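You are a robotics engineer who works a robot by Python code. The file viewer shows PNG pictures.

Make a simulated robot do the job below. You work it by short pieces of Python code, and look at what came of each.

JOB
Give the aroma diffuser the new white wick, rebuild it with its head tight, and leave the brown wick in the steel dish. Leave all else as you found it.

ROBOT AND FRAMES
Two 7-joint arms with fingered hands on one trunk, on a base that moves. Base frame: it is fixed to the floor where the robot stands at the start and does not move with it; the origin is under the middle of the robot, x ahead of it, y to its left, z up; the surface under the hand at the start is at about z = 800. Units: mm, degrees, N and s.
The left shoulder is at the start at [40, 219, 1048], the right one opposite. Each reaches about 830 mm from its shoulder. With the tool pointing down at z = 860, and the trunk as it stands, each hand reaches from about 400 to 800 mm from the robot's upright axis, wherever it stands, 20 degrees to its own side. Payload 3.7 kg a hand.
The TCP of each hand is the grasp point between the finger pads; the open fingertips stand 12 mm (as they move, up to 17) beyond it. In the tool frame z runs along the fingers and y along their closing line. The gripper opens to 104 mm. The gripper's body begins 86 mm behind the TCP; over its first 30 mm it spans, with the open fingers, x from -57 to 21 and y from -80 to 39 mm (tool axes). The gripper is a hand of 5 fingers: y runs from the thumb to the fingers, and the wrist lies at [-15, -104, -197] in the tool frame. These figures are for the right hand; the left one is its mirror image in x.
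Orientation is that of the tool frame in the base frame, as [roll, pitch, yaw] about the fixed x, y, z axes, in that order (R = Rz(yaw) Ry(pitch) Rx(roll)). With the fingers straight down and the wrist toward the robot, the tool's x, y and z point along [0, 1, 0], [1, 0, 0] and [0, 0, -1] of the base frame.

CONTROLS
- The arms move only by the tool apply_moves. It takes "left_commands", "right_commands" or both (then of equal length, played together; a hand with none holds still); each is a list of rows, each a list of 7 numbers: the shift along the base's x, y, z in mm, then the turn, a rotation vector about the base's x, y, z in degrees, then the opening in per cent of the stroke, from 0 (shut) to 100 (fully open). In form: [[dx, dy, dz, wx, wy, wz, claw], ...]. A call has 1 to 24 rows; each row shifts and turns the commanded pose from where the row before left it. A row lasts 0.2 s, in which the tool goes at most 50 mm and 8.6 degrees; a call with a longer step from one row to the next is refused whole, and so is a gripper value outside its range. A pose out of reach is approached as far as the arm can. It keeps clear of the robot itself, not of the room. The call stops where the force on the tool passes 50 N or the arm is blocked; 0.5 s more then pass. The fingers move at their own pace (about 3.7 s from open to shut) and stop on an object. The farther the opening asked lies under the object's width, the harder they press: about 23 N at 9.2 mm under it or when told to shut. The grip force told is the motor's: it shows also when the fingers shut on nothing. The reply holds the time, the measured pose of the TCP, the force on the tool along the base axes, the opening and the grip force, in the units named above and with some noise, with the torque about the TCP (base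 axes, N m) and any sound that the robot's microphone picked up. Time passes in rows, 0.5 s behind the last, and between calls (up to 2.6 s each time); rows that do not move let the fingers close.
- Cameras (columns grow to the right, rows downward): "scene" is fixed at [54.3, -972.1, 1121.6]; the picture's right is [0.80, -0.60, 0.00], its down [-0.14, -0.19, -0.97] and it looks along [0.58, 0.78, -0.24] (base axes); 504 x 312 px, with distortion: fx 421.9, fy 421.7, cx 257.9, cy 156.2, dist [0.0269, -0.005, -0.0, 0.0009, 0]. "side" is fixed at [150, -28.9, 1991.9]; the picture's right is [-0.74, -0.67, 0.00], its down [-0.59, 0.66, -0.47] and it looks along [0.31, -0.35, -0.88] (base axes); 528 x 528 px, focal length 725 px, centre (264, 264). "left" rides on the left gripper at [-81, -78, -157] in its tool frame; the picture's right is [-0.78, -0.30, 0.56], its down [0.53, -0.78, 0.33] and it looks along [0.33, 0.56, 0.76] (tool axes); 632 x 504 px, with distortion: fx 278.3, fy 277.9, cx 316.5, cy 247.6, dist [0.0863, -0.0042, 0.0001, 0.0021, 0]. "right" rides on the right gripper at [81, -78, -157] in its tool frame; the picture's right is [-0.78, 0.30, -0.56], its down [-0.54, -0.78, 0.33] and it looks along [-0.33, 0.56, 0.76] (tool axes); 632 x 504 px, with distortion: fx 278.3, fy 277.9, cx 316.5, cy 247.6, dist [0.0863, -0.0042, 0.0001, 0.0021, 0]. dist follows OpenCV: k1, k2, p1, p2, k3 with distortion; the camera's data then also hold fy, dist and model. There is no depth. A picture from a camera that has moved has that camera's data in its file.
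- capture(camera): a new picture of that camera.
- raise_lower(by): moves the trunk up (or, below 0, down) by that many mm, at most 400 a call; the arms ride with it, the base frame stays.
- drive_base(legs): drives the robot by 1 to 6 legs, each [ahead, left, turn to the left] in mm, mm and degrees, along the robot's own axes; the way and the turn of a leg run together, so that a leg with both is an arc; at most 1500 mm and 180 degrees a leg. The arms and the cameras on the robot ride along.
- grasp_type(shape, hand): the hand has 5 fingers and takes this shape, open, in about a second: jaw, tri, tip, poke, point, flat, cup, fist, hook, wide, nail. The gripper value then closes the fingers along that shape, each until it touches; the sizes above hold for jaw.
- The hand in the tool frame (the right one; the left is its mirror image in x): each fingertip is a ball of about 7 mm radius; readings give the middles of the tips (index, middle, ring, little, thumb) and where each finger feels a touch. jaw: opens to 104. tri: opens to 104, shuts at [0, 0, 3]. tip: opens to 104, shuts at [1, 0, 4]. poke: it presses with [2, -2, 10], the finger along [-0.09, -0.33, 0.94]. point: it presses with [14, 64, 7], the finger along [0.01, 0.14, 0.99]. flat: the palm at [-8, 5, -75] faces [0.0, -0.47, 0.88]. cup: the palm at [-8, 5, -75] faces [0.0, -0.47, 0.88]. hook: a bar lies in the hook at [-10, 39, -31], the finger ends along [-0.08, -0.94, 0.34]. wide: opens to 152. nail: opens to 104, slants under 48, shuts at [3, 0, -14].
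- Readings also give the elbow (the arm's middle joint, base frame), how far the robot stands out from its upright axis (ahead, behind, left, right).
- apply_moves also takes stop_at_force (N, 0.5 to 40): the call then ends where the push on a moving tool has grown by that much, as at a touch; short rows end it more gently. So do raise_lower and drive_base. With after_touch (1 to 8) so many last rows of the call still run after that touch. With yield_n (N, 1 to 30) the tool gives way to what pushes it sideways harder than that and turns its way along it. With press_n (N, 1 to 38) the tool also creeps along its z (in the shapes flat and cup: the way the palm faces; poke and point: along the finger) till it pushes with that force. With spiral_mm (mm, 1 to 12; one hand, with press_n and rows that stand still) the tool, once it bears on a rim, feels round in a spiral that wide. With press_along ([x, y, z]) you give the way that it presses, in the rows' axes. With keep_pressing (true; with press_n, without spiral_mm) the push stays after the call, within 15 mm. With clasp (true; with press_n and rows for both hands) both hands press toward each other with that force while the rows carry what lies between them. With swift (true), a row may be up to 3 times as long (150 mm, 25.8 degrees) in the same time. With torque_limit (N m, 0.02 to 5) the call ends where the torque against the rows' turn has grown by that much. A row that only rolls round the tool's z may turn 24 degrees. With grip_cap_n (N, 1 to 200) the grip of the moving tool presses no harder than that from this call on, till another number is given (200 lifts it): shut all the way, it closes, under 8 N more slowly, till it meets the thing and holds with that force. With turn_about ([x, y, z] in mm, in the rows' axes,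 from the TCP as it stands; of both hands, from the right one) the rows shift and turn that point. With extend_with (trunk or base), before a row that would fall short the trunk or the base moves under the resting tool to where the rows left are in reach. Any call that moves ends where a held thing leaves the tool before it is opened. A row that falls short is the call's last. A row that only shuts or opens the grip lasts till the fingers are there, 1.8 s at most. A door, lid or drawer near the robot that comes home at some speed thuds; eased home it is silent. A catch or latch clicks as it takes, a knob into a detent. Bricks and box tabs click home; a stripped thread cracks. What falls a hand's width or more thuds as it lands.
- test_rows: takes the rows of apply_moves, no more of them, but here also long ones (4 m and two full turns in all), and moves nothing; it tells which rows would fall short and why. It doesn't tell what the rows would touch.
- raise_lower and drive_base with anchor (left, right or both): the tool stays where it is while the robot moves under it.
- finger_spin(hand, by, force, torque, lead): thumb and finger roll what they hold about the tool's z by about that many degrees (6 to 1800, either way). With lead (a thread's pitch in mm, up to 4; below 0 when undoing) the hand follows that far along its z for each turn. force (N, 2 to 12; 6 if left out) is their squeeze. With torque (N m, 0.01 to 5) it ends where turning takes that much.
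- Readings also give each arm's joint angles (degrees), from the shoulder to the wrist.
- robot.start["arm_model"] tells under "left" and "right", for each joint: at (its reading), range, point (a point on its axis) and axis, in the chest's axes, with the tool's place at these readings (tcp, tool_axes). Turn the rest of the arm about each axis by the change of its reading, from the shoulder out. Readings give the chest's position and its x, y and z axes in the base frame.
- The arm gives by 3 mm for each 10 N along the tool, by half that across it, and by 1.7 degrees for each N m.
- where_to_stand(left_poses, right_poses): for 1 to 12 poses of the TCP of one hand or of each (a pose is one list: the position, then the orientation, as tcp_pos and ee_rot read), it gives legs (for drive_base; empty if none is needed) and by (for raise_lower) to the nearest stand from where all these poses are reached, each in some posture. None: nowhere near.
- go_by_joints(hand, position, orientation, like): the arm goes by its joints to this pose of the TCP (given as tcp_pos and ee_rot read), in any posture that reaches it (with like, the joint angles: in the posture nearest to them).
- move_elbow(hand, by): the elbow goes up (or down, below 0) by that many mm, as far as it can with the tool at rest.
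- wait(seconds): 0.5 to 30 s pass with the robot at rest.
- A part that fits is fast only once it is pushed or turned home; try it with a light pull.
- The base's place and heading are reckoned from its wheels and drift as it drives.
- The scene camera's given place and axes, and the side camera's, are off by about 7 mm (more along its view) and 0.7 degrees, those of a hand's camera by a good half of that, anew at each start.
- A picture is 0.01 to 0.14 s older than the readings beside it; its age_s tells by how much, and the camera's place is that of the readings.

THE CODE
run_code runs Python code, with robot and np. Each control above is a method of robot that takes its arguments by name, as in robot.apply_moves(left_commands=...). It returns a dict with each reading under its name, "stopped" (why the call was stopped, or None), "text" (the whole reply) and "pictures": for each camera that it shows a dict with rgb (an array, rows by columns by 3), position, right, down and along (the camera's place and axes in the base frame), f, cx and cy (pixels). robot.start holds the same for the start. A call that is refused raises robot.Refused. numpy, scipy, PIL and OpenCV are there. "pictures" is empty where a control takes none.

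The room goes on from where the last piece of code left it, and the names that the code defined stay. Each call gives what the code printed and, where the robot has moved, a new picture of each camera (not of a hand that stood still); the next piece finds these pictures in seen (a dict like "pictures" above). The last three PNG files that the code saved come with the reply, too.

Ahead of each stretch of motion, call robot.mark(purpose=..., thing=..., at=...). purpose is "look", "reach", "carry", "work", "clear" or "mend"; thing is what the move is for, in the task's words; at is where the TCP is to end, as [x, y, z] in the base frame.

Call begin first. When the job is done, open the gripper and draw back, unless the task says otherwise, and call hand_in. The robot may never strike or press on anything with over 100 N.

Request:
begin()

```text
The code runs in /workdir/runs/start0.
clock: 0.0
left_tcp_pos: [487.7, -63.5, 984.2]
left_ee_rot: [-180.0, -0.1, 90.0]
left_force: [0.1, 0.3, 0.4]
left_moment: [-0.03, 0.01, -0.02]
left_width: 103.7
left_finger_force: 0.0
left_shape: jaw
left_fingertips: [[-6.1, 58.0, 3.3], [10.6, 58.4, 4.4], [28.1, 60.2, 0.2], [42.5, 57.2, -18.5], [-0.6, -58.5, 2.3]]
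left_joint angles: [94.1, 4.7, -69.5, 91.8, 56.4, -105.5, 76.3]
left_elbow: [356.4, 226.2, 1080.0]
right_tcp_pos: [313.5, -379.5, 1073.0]
right_ee_rot: [179.9, 0.0, 90.0]
right_force: [0.7, 0.1, 0.7]
right_moment: [-0.01, 0.01, -0.03]
right_width: 103.7
right_finger_force: 0.1
right_shape: jaw
right_fingertips: [[6.2, 59.1, 3.2], [-10.9, 59.0, 3.6], [-27.6, 58.4, -1.0], [-42.4, 57.3, -19.3], [-0.1, -58.9, 2.0]]
right_joint angles: [44.4, 111.2, -4.7, 122.6, 109.4, -81.5, 28.8]
right_elbow: [-24.8, -517.0, 1141.9]
trunk travel left (down, up): [-285.0, 187.0]
robot x, y, heading: [-0.0, 2.5, 0.3]
stands out: [563.0, 405.0, 286.0, 594.0]
chest position: [0.8, -1.4, 1047.0]
chest axes: [[1.0, 0.0, -0.0006], [0.0, 1.0, 0.0021], [0.0006, -0.0021, 1.0]]
at 0 s; pictures: scene, right, left, side
```

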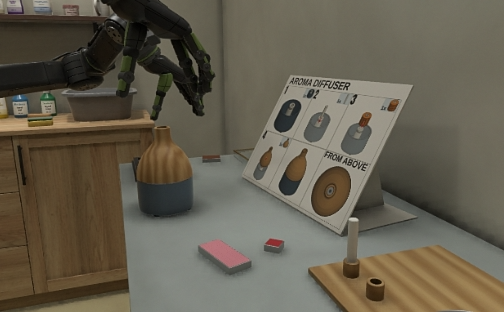

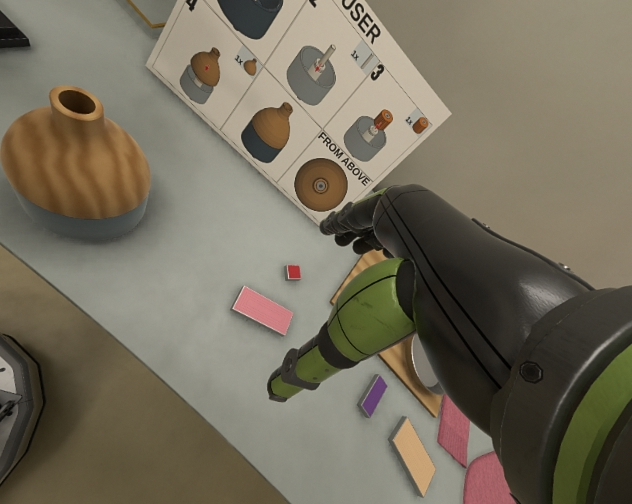

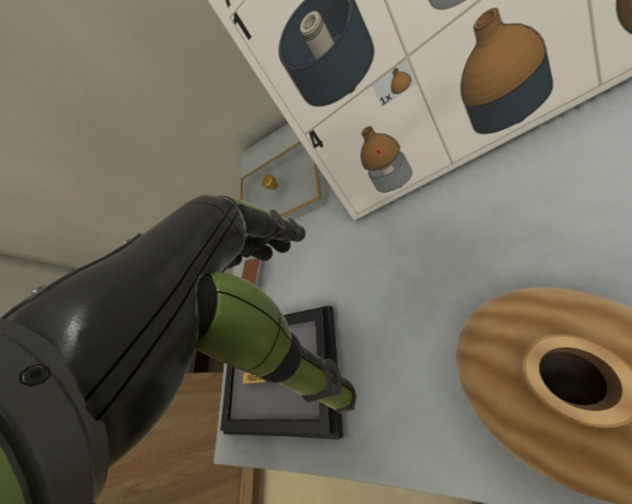

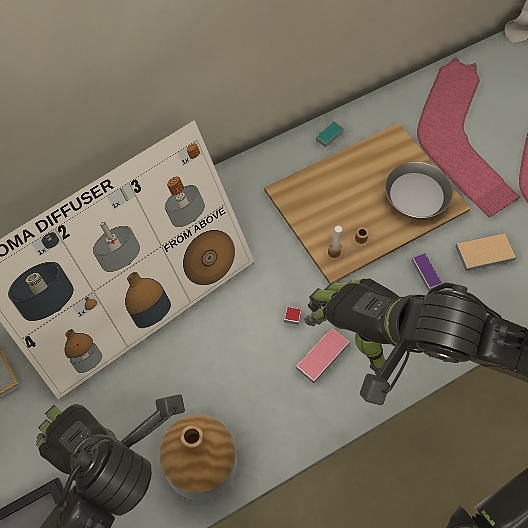

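```python
from PIL import Image
import cv2
P=robot.start['pictures']
print(robot.start.keys())
for k,v in P.items():
    print(k,{a:(b if a!='rgb' else b.shape) for a,b in v.items()})
def crop(p,box,s,name):
    im=Image.fromarray(np.asarray(p['rgb']).astype(np.uint8)).crop(box)
    im=im.resize((int(im.width*s),int(im.height*s)),Image.LANCZOS); im.save(name)
crop(P['side'],(0,110,270,410),4,'a.png')
crop(P['right'],(140,0,460,240),4,'b.png')
crop(P['left'],(200,0,632,230),3,'c.png')
print(robot.start['arm_model'])
```

```text
dict_keys(['stopped', 'text', 'clock', 'left_tcp_pos', 'left_ee_rot', 'left_force', 'left_moment', 'left_width', 'left_finger_force', 'left_shape', 'left_fingertips', 'left_joint angles', 'left_elbow', 'right_tcp_pos', 'right_ee_rot', 'right_force', 'right_moment', 'right_width', 'right_finger_force', 'right_shape', 'right_fingertips', 'right_joint angles', 'right_elbow', 'trunk travel left (down, up)', 'robot x, y, heading', 'stands out', 'chest position', 'chest axes', 'pictures', 'arm_model'])
scene {'position': array([  54.3, -972.1, 1121.6]), 'right': array([ 0.8019, -0.5975,  0.    ]), 'down': array([-0.1444, -0.1938, -0.9704]), 'along': array([ 0.5798,  0.7781, -0.2416]), 'f': 421.9, 'cx': 257.9, 'cy': 156.2, 'fy': 421.7, 'dist': array([ 0.0269, -0.005 , -0.    ,  0.0009,  0.    ]), 'model': 'radial', 'age_s': 0.124, 'rgb': (312, 504, 3)}
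right {'position': array([ 235. , -297.5, 1228.5]), 'right': array([ 0.2965, -0.7764,  0.5562]), 'down': array([-0.7755, -0.5356, -0.3341]), 'along': array([ 0.5573, -0.3323, -0.7609]), 'f': 278.3, 'cx': 316.5, 'cy': 247.6, 'fy': 277.9, 'dist': array([ 0.0863, -0.0042,  0.0001,  0.0021,  0.    ]), 'model': 'radial', 'age_s': 0.11, 'rgb': (504, 632, 3)}
left {'position': array([ 409.3, -144.7, 1140.7]), 'right': array([-0.2959, -0.7754, -0.5578]), 'down': array([-0.7771,  0.5351, -0.3314]), 'along': array([ 0.5554,  0.3354, -0.761 ]), 'f': 278.3, 'cx': 316.5, 'cy': 247.6, 'fy': 277.9, 'dist': array([ 0.0863, -0.0042,  0.0001,  0.0021,  0.    ]), 'model': 'radial', 'age_s': 0.096, 'rgb': (504, 632, 3)}
side {'position': array([ 150. ,  -28.9, 1991.9]), 'right': array([-0.7421, -0.6703,  0.    ]), 'down': array([-0.5919,  0.6554, -0.4692]), 'along': array([ 0.3145, -0.3482, -0.8831]), 'f': 725.3, 'cx': 264.0, 'cy': 264.0, 'age_s': 0.124, 'rgb': (528, 528, 3)}
{'left': {'at': [94.12, 4.73, -69.54, 91.79, 56.42, -105.52, 76.33], 'range': [[-66.0, 170.0], [-23.0, 147.0], [-147.0, 147.0], [2.0, 144.0], [-164.0, 164.0], [-115.0, 115.0], [-172.0, 172.0]], 'point': [[39.4, 152.8, 0.3], [39.4, 221.4, 0.1], [134.0, 229.2, 7.0], [355.7, 228.9, 30.1], [377.5, 142.4, 64.9], [381.6, -43.8, 135.3], [414.8, -44.0, 91.4]], 'axis': [[0.0, -1.0, 0.0021], [-0.0724, 0.0021, 0.9974], [-0.994, -0.0827, -0.072], [0.0966, -0.3503, -0.9316], [-0.0206, 0.9351, -0.3538], [-0.7757, -0.2382, -0.5844], [-0.6023, 0.0027, 0.7983]], 'slides': [False, False, False, False, False, False, False], 'tcp': [486.2, -59.5, -61.8], 'tool_axes': [[0.0, 1.0, -0.0033], [1.0, 0.0, 0.0006], [0.0006, -0.0033, -1.0]]}, 'right': {'at': [44.44, 111.15, -4.72, 122.57, 109.43, -81.49, 28.76], 'range': [[-66.0, 170.0], [-23.0,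 147.0], [-147.0, 147.0], [2.0, 144.0], [-164.0, 164.0], [-115.0, 115.0], [-172.0, 172.0]], 'point': [[39.4, -148.4, 0.9], [39.4, -216.9, 1.1], [15.3, -305.6, 25.8], [-25.5, -513.1, 96.2], [51.6, -484.4, 145.3], [207.1, -389.2, 225.4], [240.2, -389.4, 181.5]], 'axis': [[0.0, -1.0, 0.0021], [-0.7136, -0.0015, -0.7006], [-0.2528, -0.9321, 0.2594], [-0.5924, 0.3611, 0.7202], [0.7808, 0.4778, 0.4026], [0.3845, -0.8753, 0.2932], [0.6027, -0.0026, -0.798]], 'slides': [False, False, False, False, False, False, False], 'tcp': [311.7, -374.9, 28.2], 'tool_axes': [[-0.0006, 1.0, -0.0037], [1.0, 0.0006, 0.0011], [0.0011, -0.0037, -1.0]]}}
at 0 s; pictures: a.png, b.png, c.png
```

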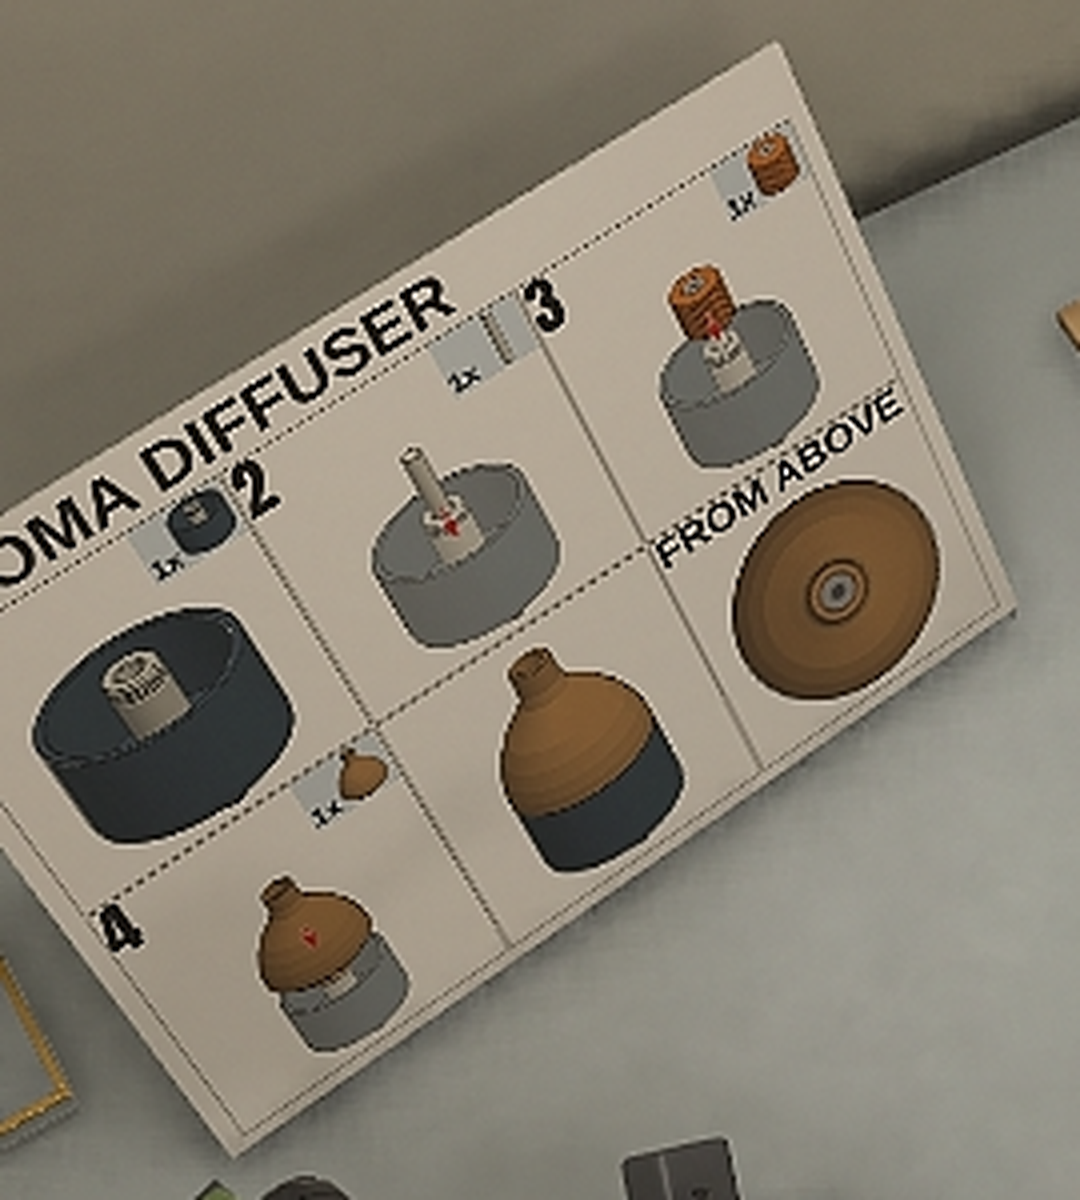

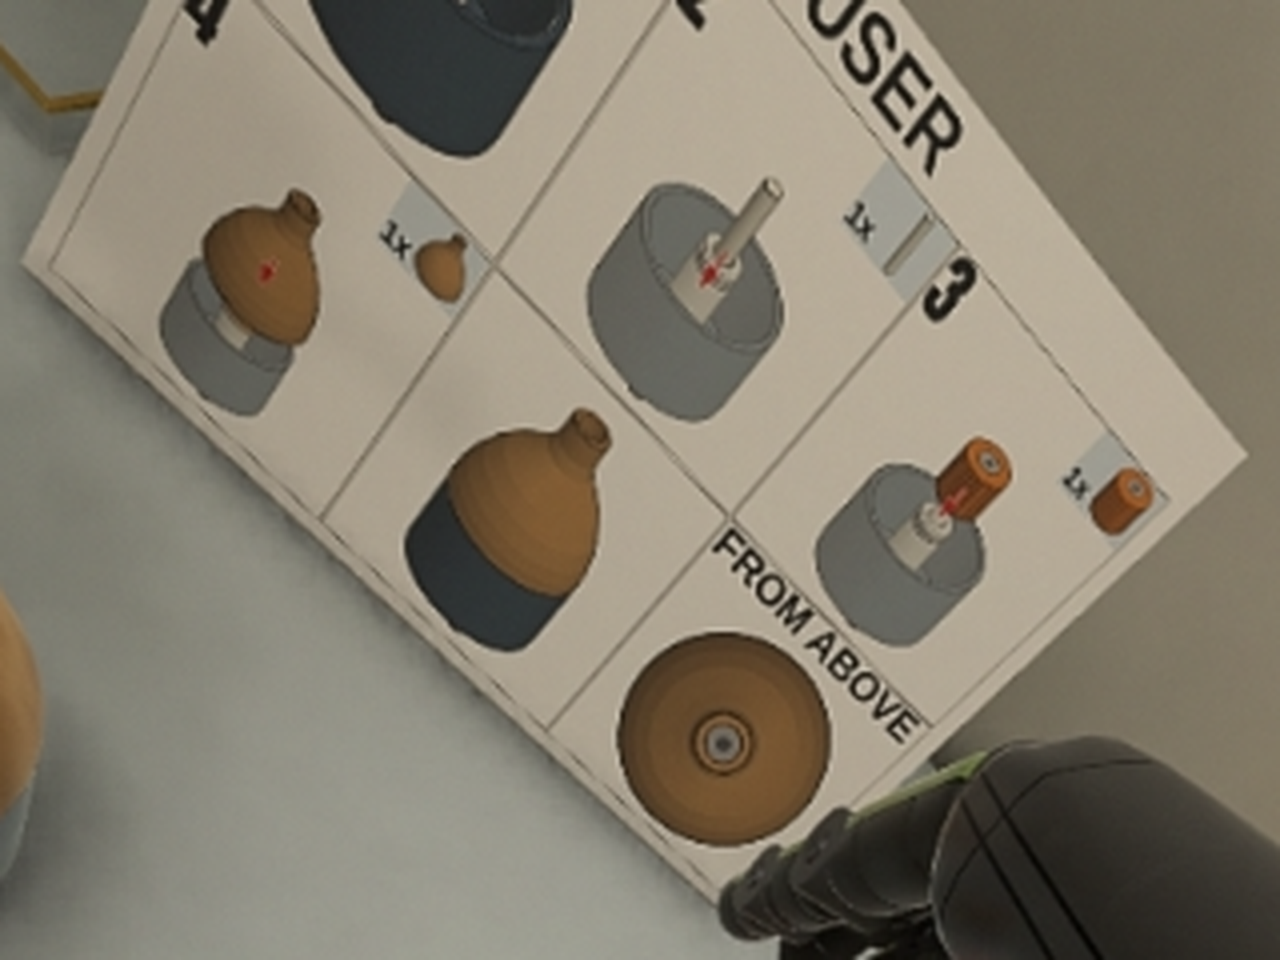

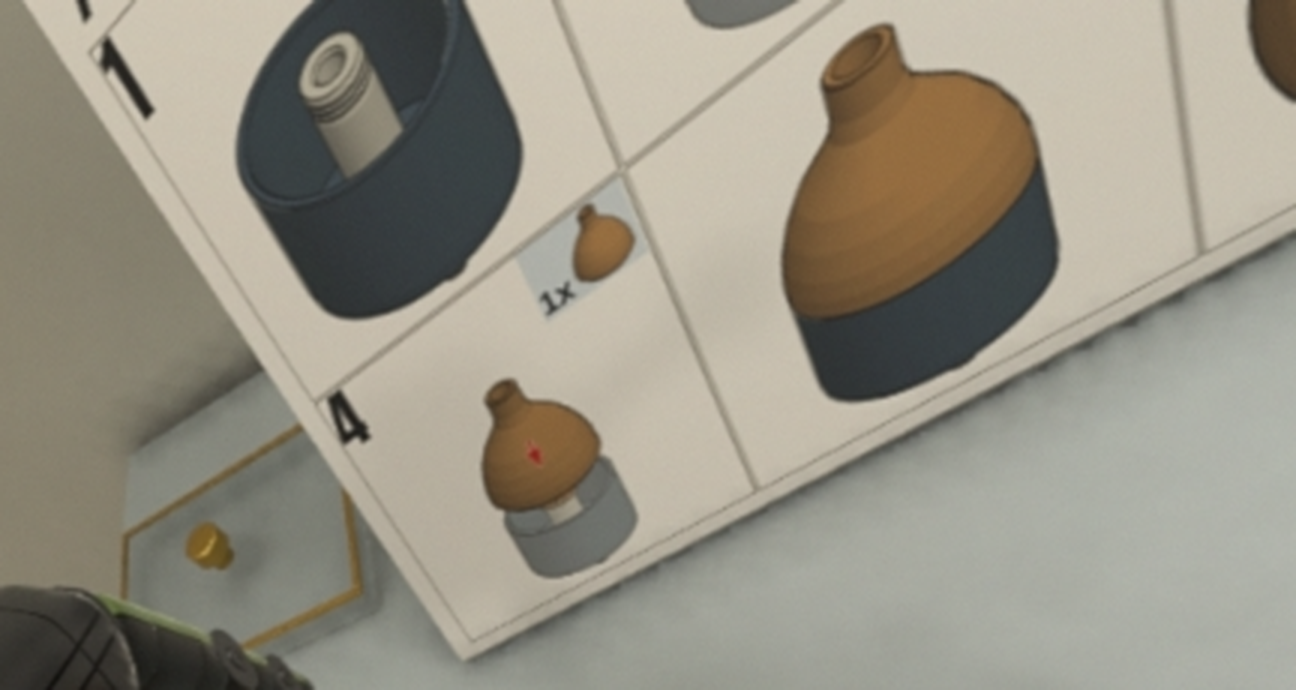

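```python
from scipy.spatial.transform import Rotation as Rot
from scipy.optimize import least_squares
from PIL import ImageDraw
def Kd(p):
    K=np.array([[p['f'],0,p['cx']],[0,p.get('fy',p['f']),p['cy']],[0,0,1.]])
    d=np.array(p.get('dist',np.zeros(5)),float)
    return K,d
def Rm(p): return np.array([p['right'],p['down'],p['along']],float)
def ray(p,u,v):
    K,d=Kd(p)
    x=cv2.undistortPointsIter(np.array([[[u,v]]],float),K,d,None,None,(3,50,1e-9))[0,0]
    r=Rm(p).T@np.array([x[0],x[1],1.]); return np.array(p['position'],float),r/np.linalg.norm(r)
def atz(p,u,v,z):
    o,r=ray(p,u,v); return o+r*(z-o[2])/r[2]
def proj(p,X):
    K,d=Kd(p); X=np.atleast_2d(np.array(X,float))
    c=(X-np.array(p['position']))@Rm(p).T
    return cv2.projectPoints(c,np.zeros(3),np.zeros(3),K,d)[0][:,0]
def tri(obs):
    A=np.zeros((3,3));b=np.zeros(3)
    for p,u,v in obs:
        o,r=ray(p,u,v);M=np.eye(3)-np.outer(r,r);A+=M;b+=M@o
    X=np.linalg.solve(A,b)
    return X,[float(np.linalg.norm(np.cross(X-ray(p,u,v)[0],ray(p,u,v)[1]))) for p,u,v in obs]
def zoom(p,box,s,name,step=10,curves=(),grid=True,gain=1.0):
    a=np.clip(np.asarray(p['rgb']).astype(float)*gain,0,255).astype(np.uint8)
    im=Image.fromarray(a).crop(box)
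    im=im.resize((int(im.width*s),int(im.height*s)),Image.BICUBIC)
    d=ImageDraw.Draw(im)
    if grid:
        for u in range((box[0]//step+1)*step,box[2],step):
            x=(u-box[0]+.5)*s; d.line([x,0,x,8],fill=(255,255,0)); d.text((x+2,8),str(u),fill=(255,255,0))
            for v in range((box[1]//step+1)*step,box[3],step):
                y=(v-box[1]+.5)*s; d.ellipse([x-1,y-1,x+1,y+1],fill=(0,255,255))
        for v in range((box[1]//step+1)*step,box[3],step):
            y=(v-box[1]+.5)*s; d.line([0,y,8,y],fill=(255,255,0)); d.text((10,y-5),str(v),fill=(255,255,0))
    cols=[(255,0,0),(0,255,0),(0,128,255),(255,0,255),(255,255,0)]
    for i,c in enumerate(curves):
        uv=proj(p,c)
        for u,v in uv:
            x=(u-box[0]+.5)*s;y=(v-box[1]+.5)*s
            d.ellipse([x-1,y-1,x+1,y+1],fill=cols[i%5])
    im.save(name)
def circ(c,r,n=60):
    t=np.linspace(0,2*np.pi,n,endpoint=False)
    return np.c_[c[0]+r*np.cos(t),c[1]+r*np.sin(t),np.full(n,c[2])]
def avgcap(cam,n=6):
    ims=[]
    for i in range(n):
        p=robot.capture(camera=cam)['pictures'][cam]; ims.append(np.asarray(p['rgb']).astype(float))
    p=dict(p);p['rgb']=np.mean(ims,0);return p
A0={c:avgcap(c) for c in ['scene','side','left','right']}
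zoom(A0['scene'],(115,110,215,230),9,'a.png')
zoom(A0['scene'],(300,200,440,312),8,'b.png')
zoom(A0['side'],(300,140,480,290),6,'c.png')
```

```text
at 0 s; pictures: a.png, b.png, c.png
```

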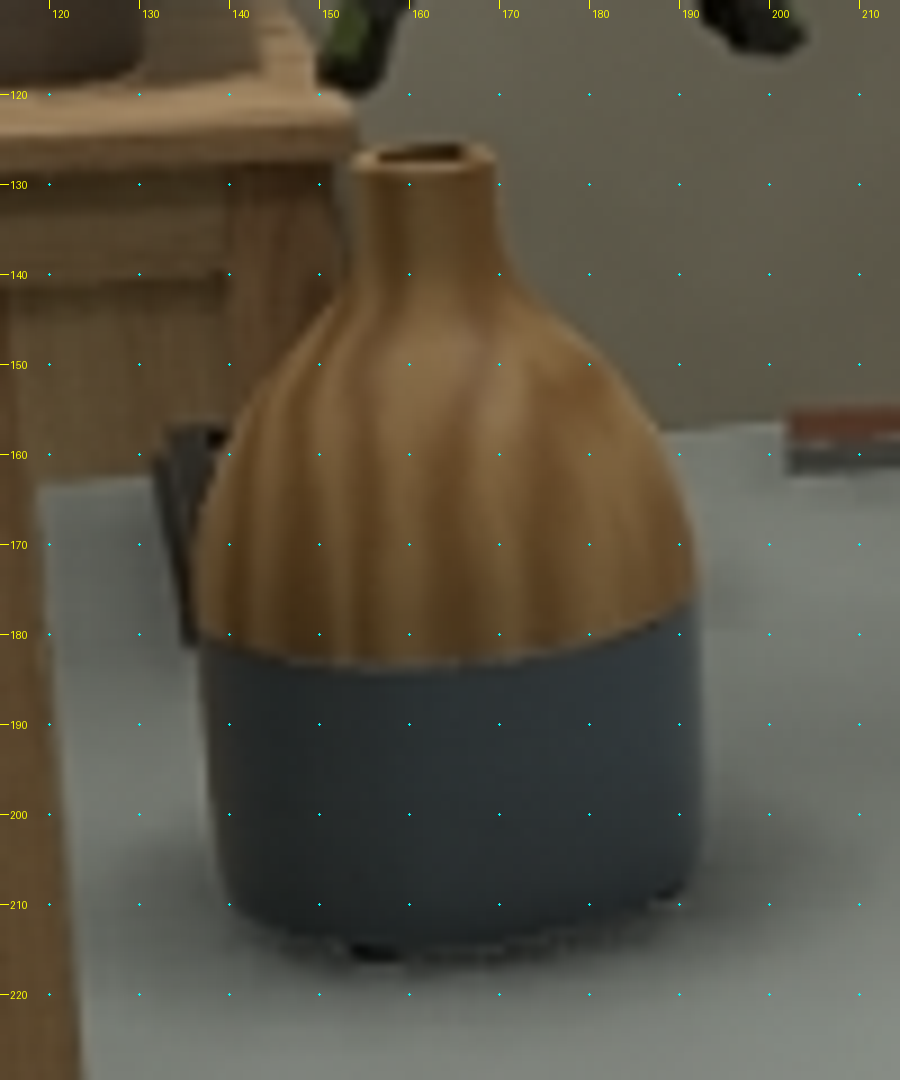

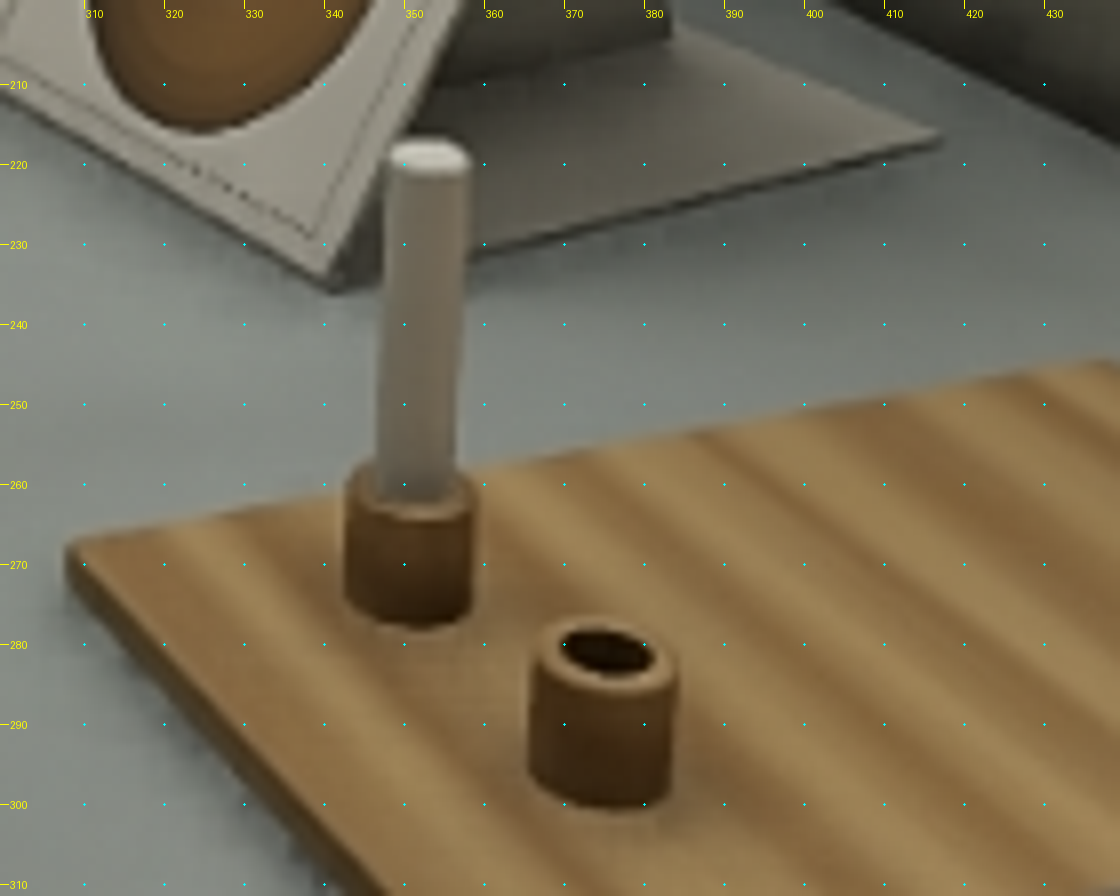

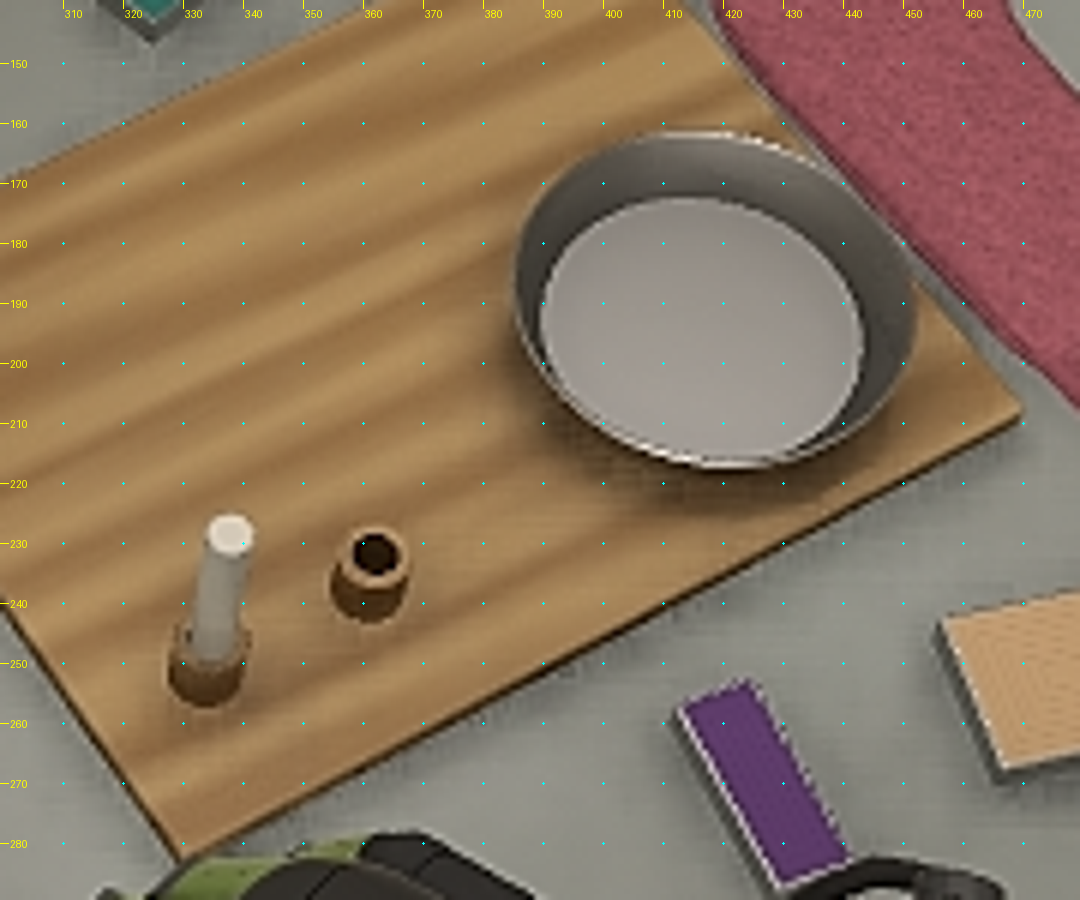

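```python
zoom(A0['side'],(150,400,250,505),9,'a.png')
zoom(A0['right'],(0,70,170,250),6,'b.png')
zoom(A0['left'],(440,270,632,504),5,'c.png')
```

```text
at 0 s; pictures: a.png, b.png, c.png
```

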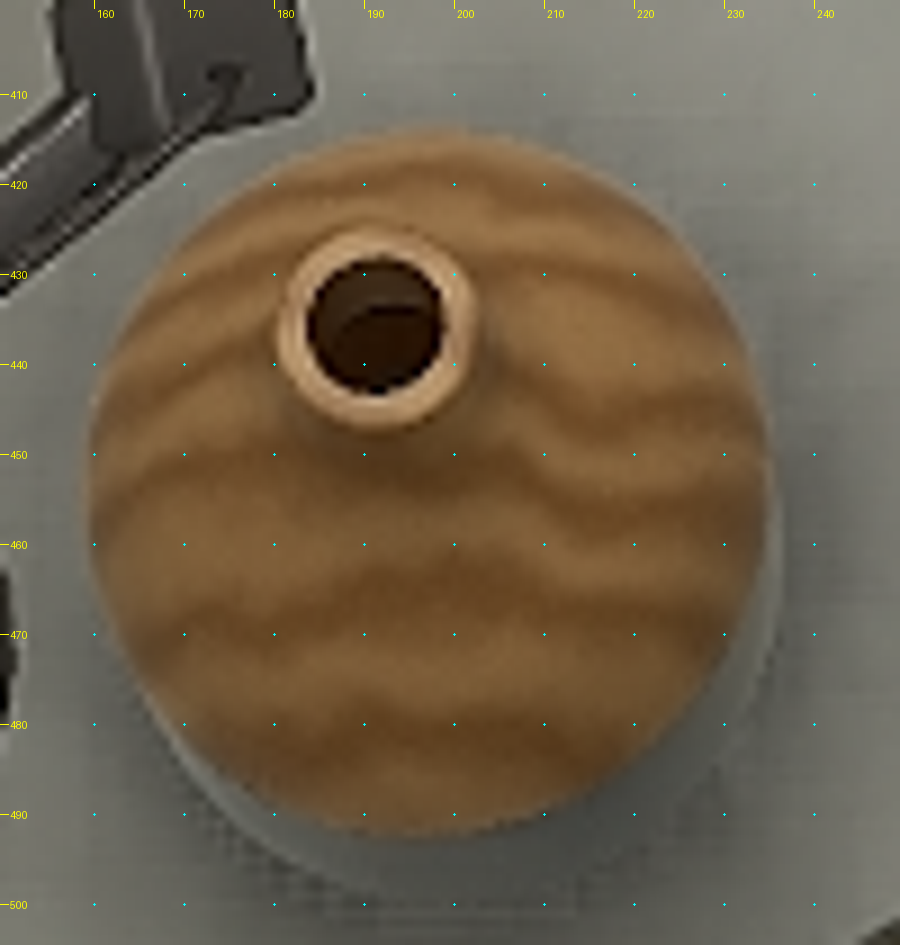

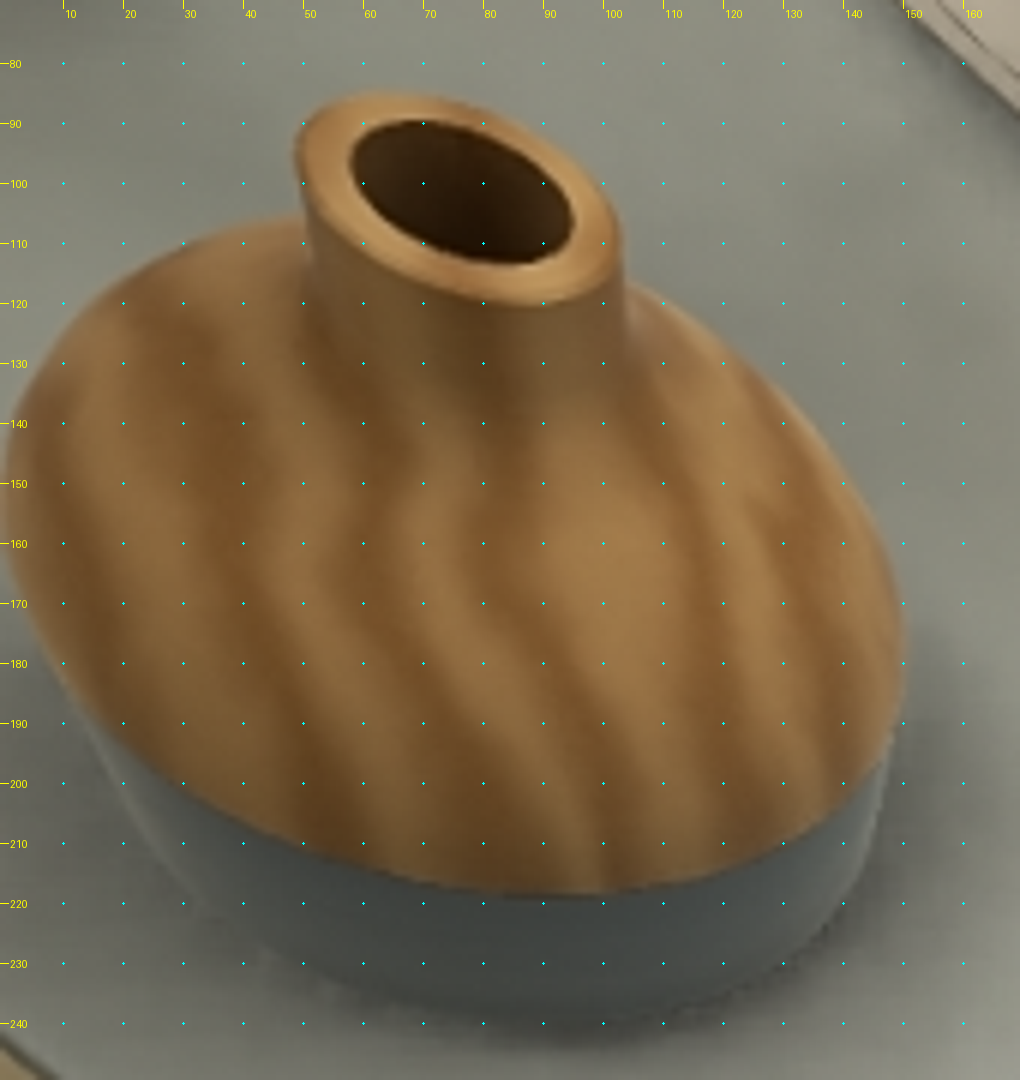

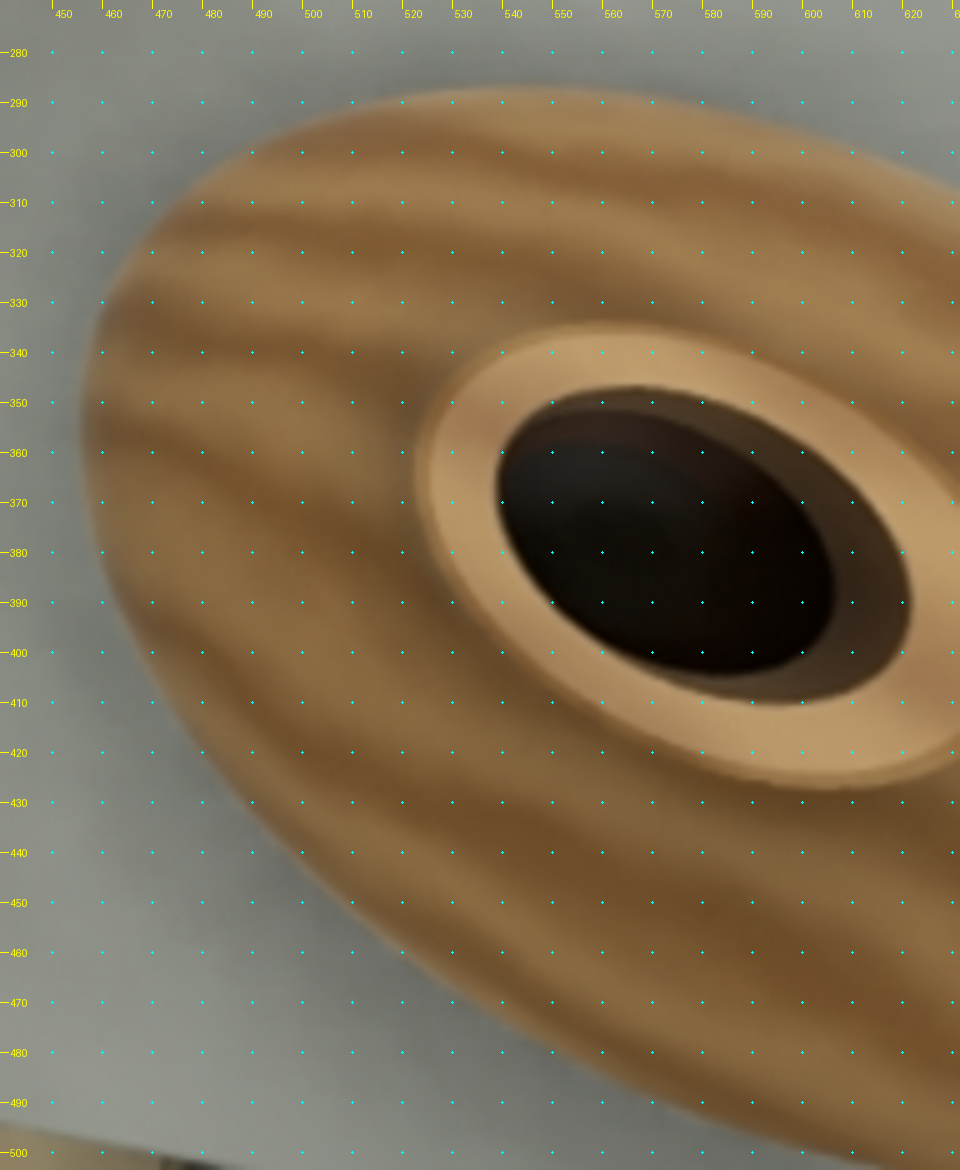

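```python
sc,sd,L0,R0=A0['scene'],A0['side'],A0['left'],A0['right']
neck=[(sc,161.6,126.6),(sd,191.3,435.7),(R0,76.8,101.5),(L0,579,378)]
print(tri(neck))
import itertools
for a,b in itertools.combinations(range(4),2): print(a,b,tri([neck[a],neck[b]]))
print('wick top',tri([(sc,353,219),(sd,338,228.6)]))
print('holder2 top',tri([(sc,375.3,281),(sd,362,231.7)]))
print('board corner',tri([(sc,308,267.3),(sd,329.5,283)]))
print('dish', atz(sd,418.6,189.3,835),atz(sd,416.5,195,810))
zoom(sd,(280,295,370,390),10,'a.png')
zoom(R0,(220,250,350,345),8,'b.png')
zoom(sc,(190,225,320,290),8,'c.png')
```

```text
(array([ 407.17715822, -159.09649314,  969.60950545]), [3.4395341003950453, 1.523180372983115, 1.0224457436684038, 2.950185705444096])
0 1 (array([ 408.28157422, -159.30650225,  969.08108156]), [2.4309079170520933, 2.430907917052074])
0 2 (array([ 409.69642426, -159.39657647,  969.19569582]), [1.1102850401203999, 1.1102850401203896])
0 3 (array([ 407.40787387, -159.17246282,  969.77564722]), [3.1928387924074775, 3.1928387924075756])
1 2 (array([ 406.93261682, -159.02647066,  969.55324138]), [1.2713653957508502, 1.2713653957510596])
1 3 (array([ 404.59959224, -157.61773199,  974.45823973]), [0.08901505195198947, 0.08901505195195761])
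2 3 (array([ 405.72564695, -159.14282524,  971.38062229]), [1.8220158790198309, 1.822015879019967])
wick top (array([ 493.96595097, -604.35818044,  890.67058811]), [1.5201592800776027, 1.5201592800776325])
holder2 top (array([ 476.10319978, -662.02640213,  827.28189847]), [1.3376724838469911, 1.3376724838470535])
board corner (array([ 460.28213361, -550.54939783,  802.52269703]), [2.389415978489342, 2.389415978489142])
dish [ 451.12397176 -803.02153317  835.        ] [ 452.74999367 -806.27584194  810.        ]
at 0 s; pictures: a.png, b.png, c.png
```

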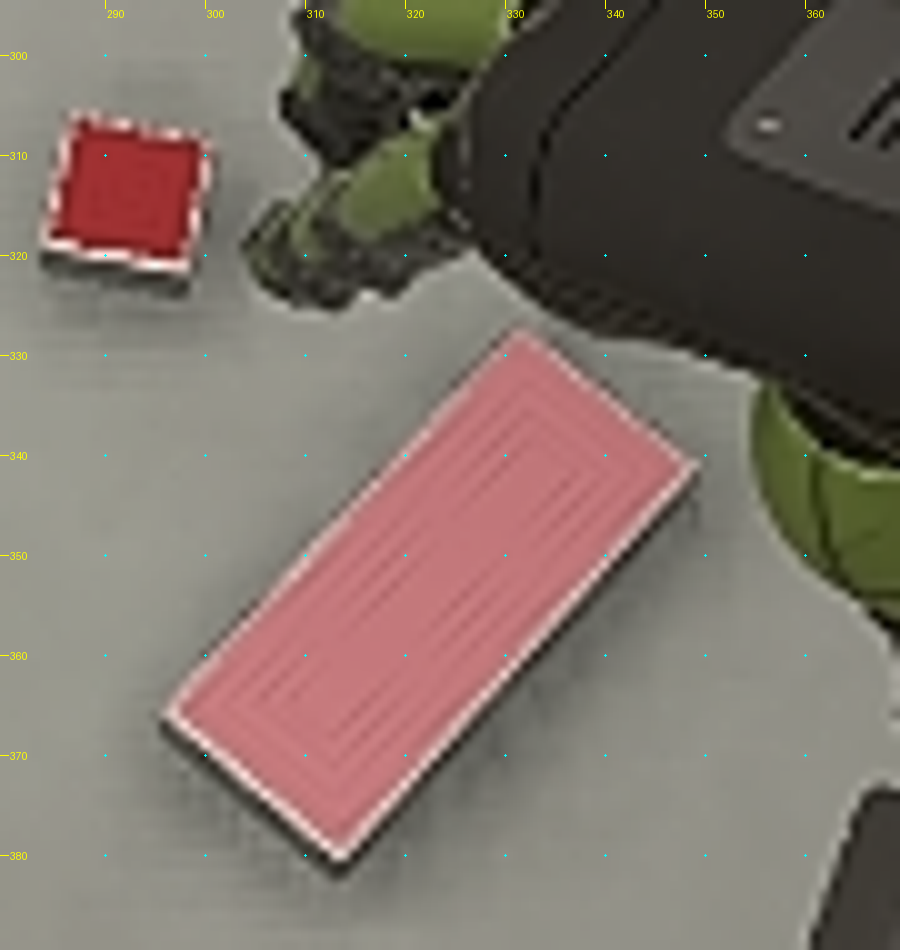

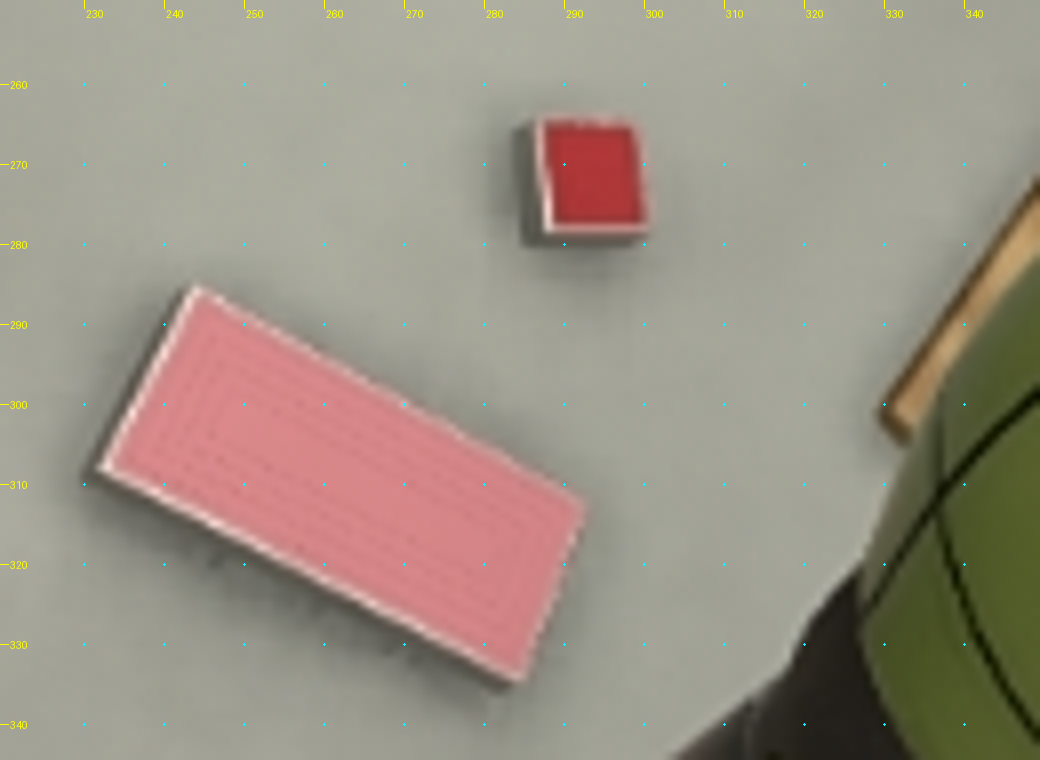

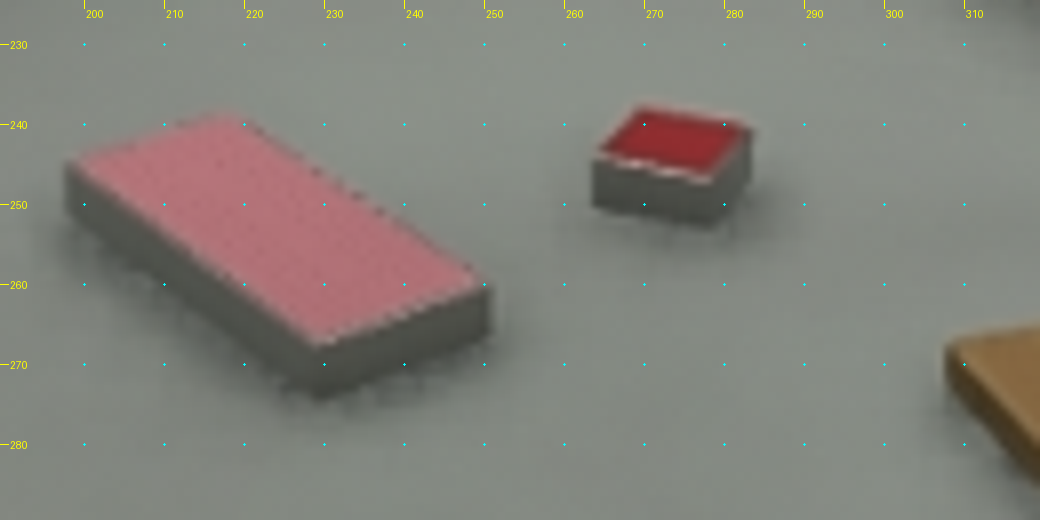

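```python
LM={'pinkA':[(sd,295.6,365.8),(R0,243.7,284.8),(sc,217.8,238.2)],
'pinkB':[(sd,313.4,380.8),(R0,231.7,308),(sc,197.7,244.7)],
'pinkC':[(sd,349.5,341),(R0,284.6,335),(sc,229.6,268)],
'pinkD':[(sd,331.7,326.7),(R0,293,312.3),(sc,251,260)],
'red':[(sd,292.2,313.7),(R0,293.5,271.4),(sc,273.5,242.2)],
'board':[(sd,329.5,283),(R0,331,300.8),(sc,308,267.3)],'neck':neck}
for k,v in LM.items(): print(k,tri(v))
def ortho(p,z,xr=(250,900),yr=(-950,250),s=1.0,name='a.png'):
    xs=np.arange(xr[1],xr[0],-1/s);ys=np.arange(yr[1],yr[0],-1/s)
    X,Y=np.meshgrid(xs,ys,indexing='ij')
    pts=np.c_[X.ravel(),Y.ravel(),np.full(X.size,z)]
    K,d=Kd(p);c=(pts-np.array(p['position']))@Rm(p).T
    x=c[:,0]/c[:,2];y=c[:,1]/c[:,2];r2=x*x+y*y
    k=1+d[0]*r2+d[1]*r2*r2
    xd=x*k+2*d[2]*x*y+d[3]*(r2+2*x*x);yd=y*k+d[2]*(r2+2*y*y)+2*d[3]*x*y
    u=(K[0,0]*xd+K[0,2]).reshape(X.shape).astype(np.float32);v=(K[1,1]*yd+K[1,2]).reshape(X.shape).astype(np.float32)
    u[(c[:,2].reshape(X.shape)<1)|(r2.reshape(X.shape)>4)]=-10
    im=Image.fromarray(cv2.remap(np.asarray(p['rgb']).astype(np.uint8),u,v,cv2.INTER_CUBIC))
    dr=ImageDraw.Draw(im);st=100 if s<2 else (20 if s<6 else 10)
    for x in range(int(np.ceil(xr[0]/st))*st,int(xr[1]),st):
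        dr.text((0,(xr[1]-x)*s),str(x),fill=(255,255,0))
        for y in range(int(np.ceil(yr[0]/st))*st,int(yr[1]),st):
            a,b=(yr[1]-y)*s,(xr[1]-x)*s; dr.ellipse([a-1.5,b-1.5,a+1.5,b+1.5],fill=(0,255,255))
            dr.text((a,0),str(y),fill=(255,255,0))
    im.save(name)
ortho(sd,800)
print(atz(sc,156,216,797),atz(sc,188.5,209.5,797))
c=[406.5,-159]
zoom(sc,(115,110,215,230),9,'b.png',curves=[circ(c+[970],16),circ(c+[866],57),circ(c+[800],55),circ(c+[945],18)])
zoom(R0,(0,70,170,250),6,'c.png',curves=[circ(c+[970],16),circ(c+[866],57),circ(c+[800],55),circ(c+[945],18)])
```

```text
pinkA (array([ 401.52430027, -386.82380016,  805.8646643 ]), [2.8183676647008036, 1.1413219708395717, 1.7018581180808068])
pinkB (array([ 361.5157525 , -387.19576486,  805.13981004]), [2.9613992147506867, 0.9223088229564599, 2.0489741968390685])
pinkC (array([ 362.07475425, -484.87149262,  805.02752804]), [3.231228924656979, 1.433728734295269, 1.902990432825341])
pinkD (array([ 402.14052105, -484.51612915,  805.5102014 ]), [2.8637117783812793, 1.3468495631435407, 1.7038193079866468])
red (array([ 469.89642902, -456.49770413,  805.69005547]), [2.233135980064575, 1.0580312909858236, 1.3689501929047145])
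board (array([ 460.74894777, -550.63018567,  802.99135804]), [2.9873699795525415, 1.2415127532708925, 1.8178933070933665])
neck (array([ 407.17715822, -159.09649314,  969.60950545]), [3.4395341003950453, 1.523180372983115, 1.0224457436684038, 2.950185705444096])
[ 367.72518331 -205.72043155  797.        ] [ 437.36681369 -212.76333661  797.        ]
at 0 s; pictures: a.png, b.png, c.png
```

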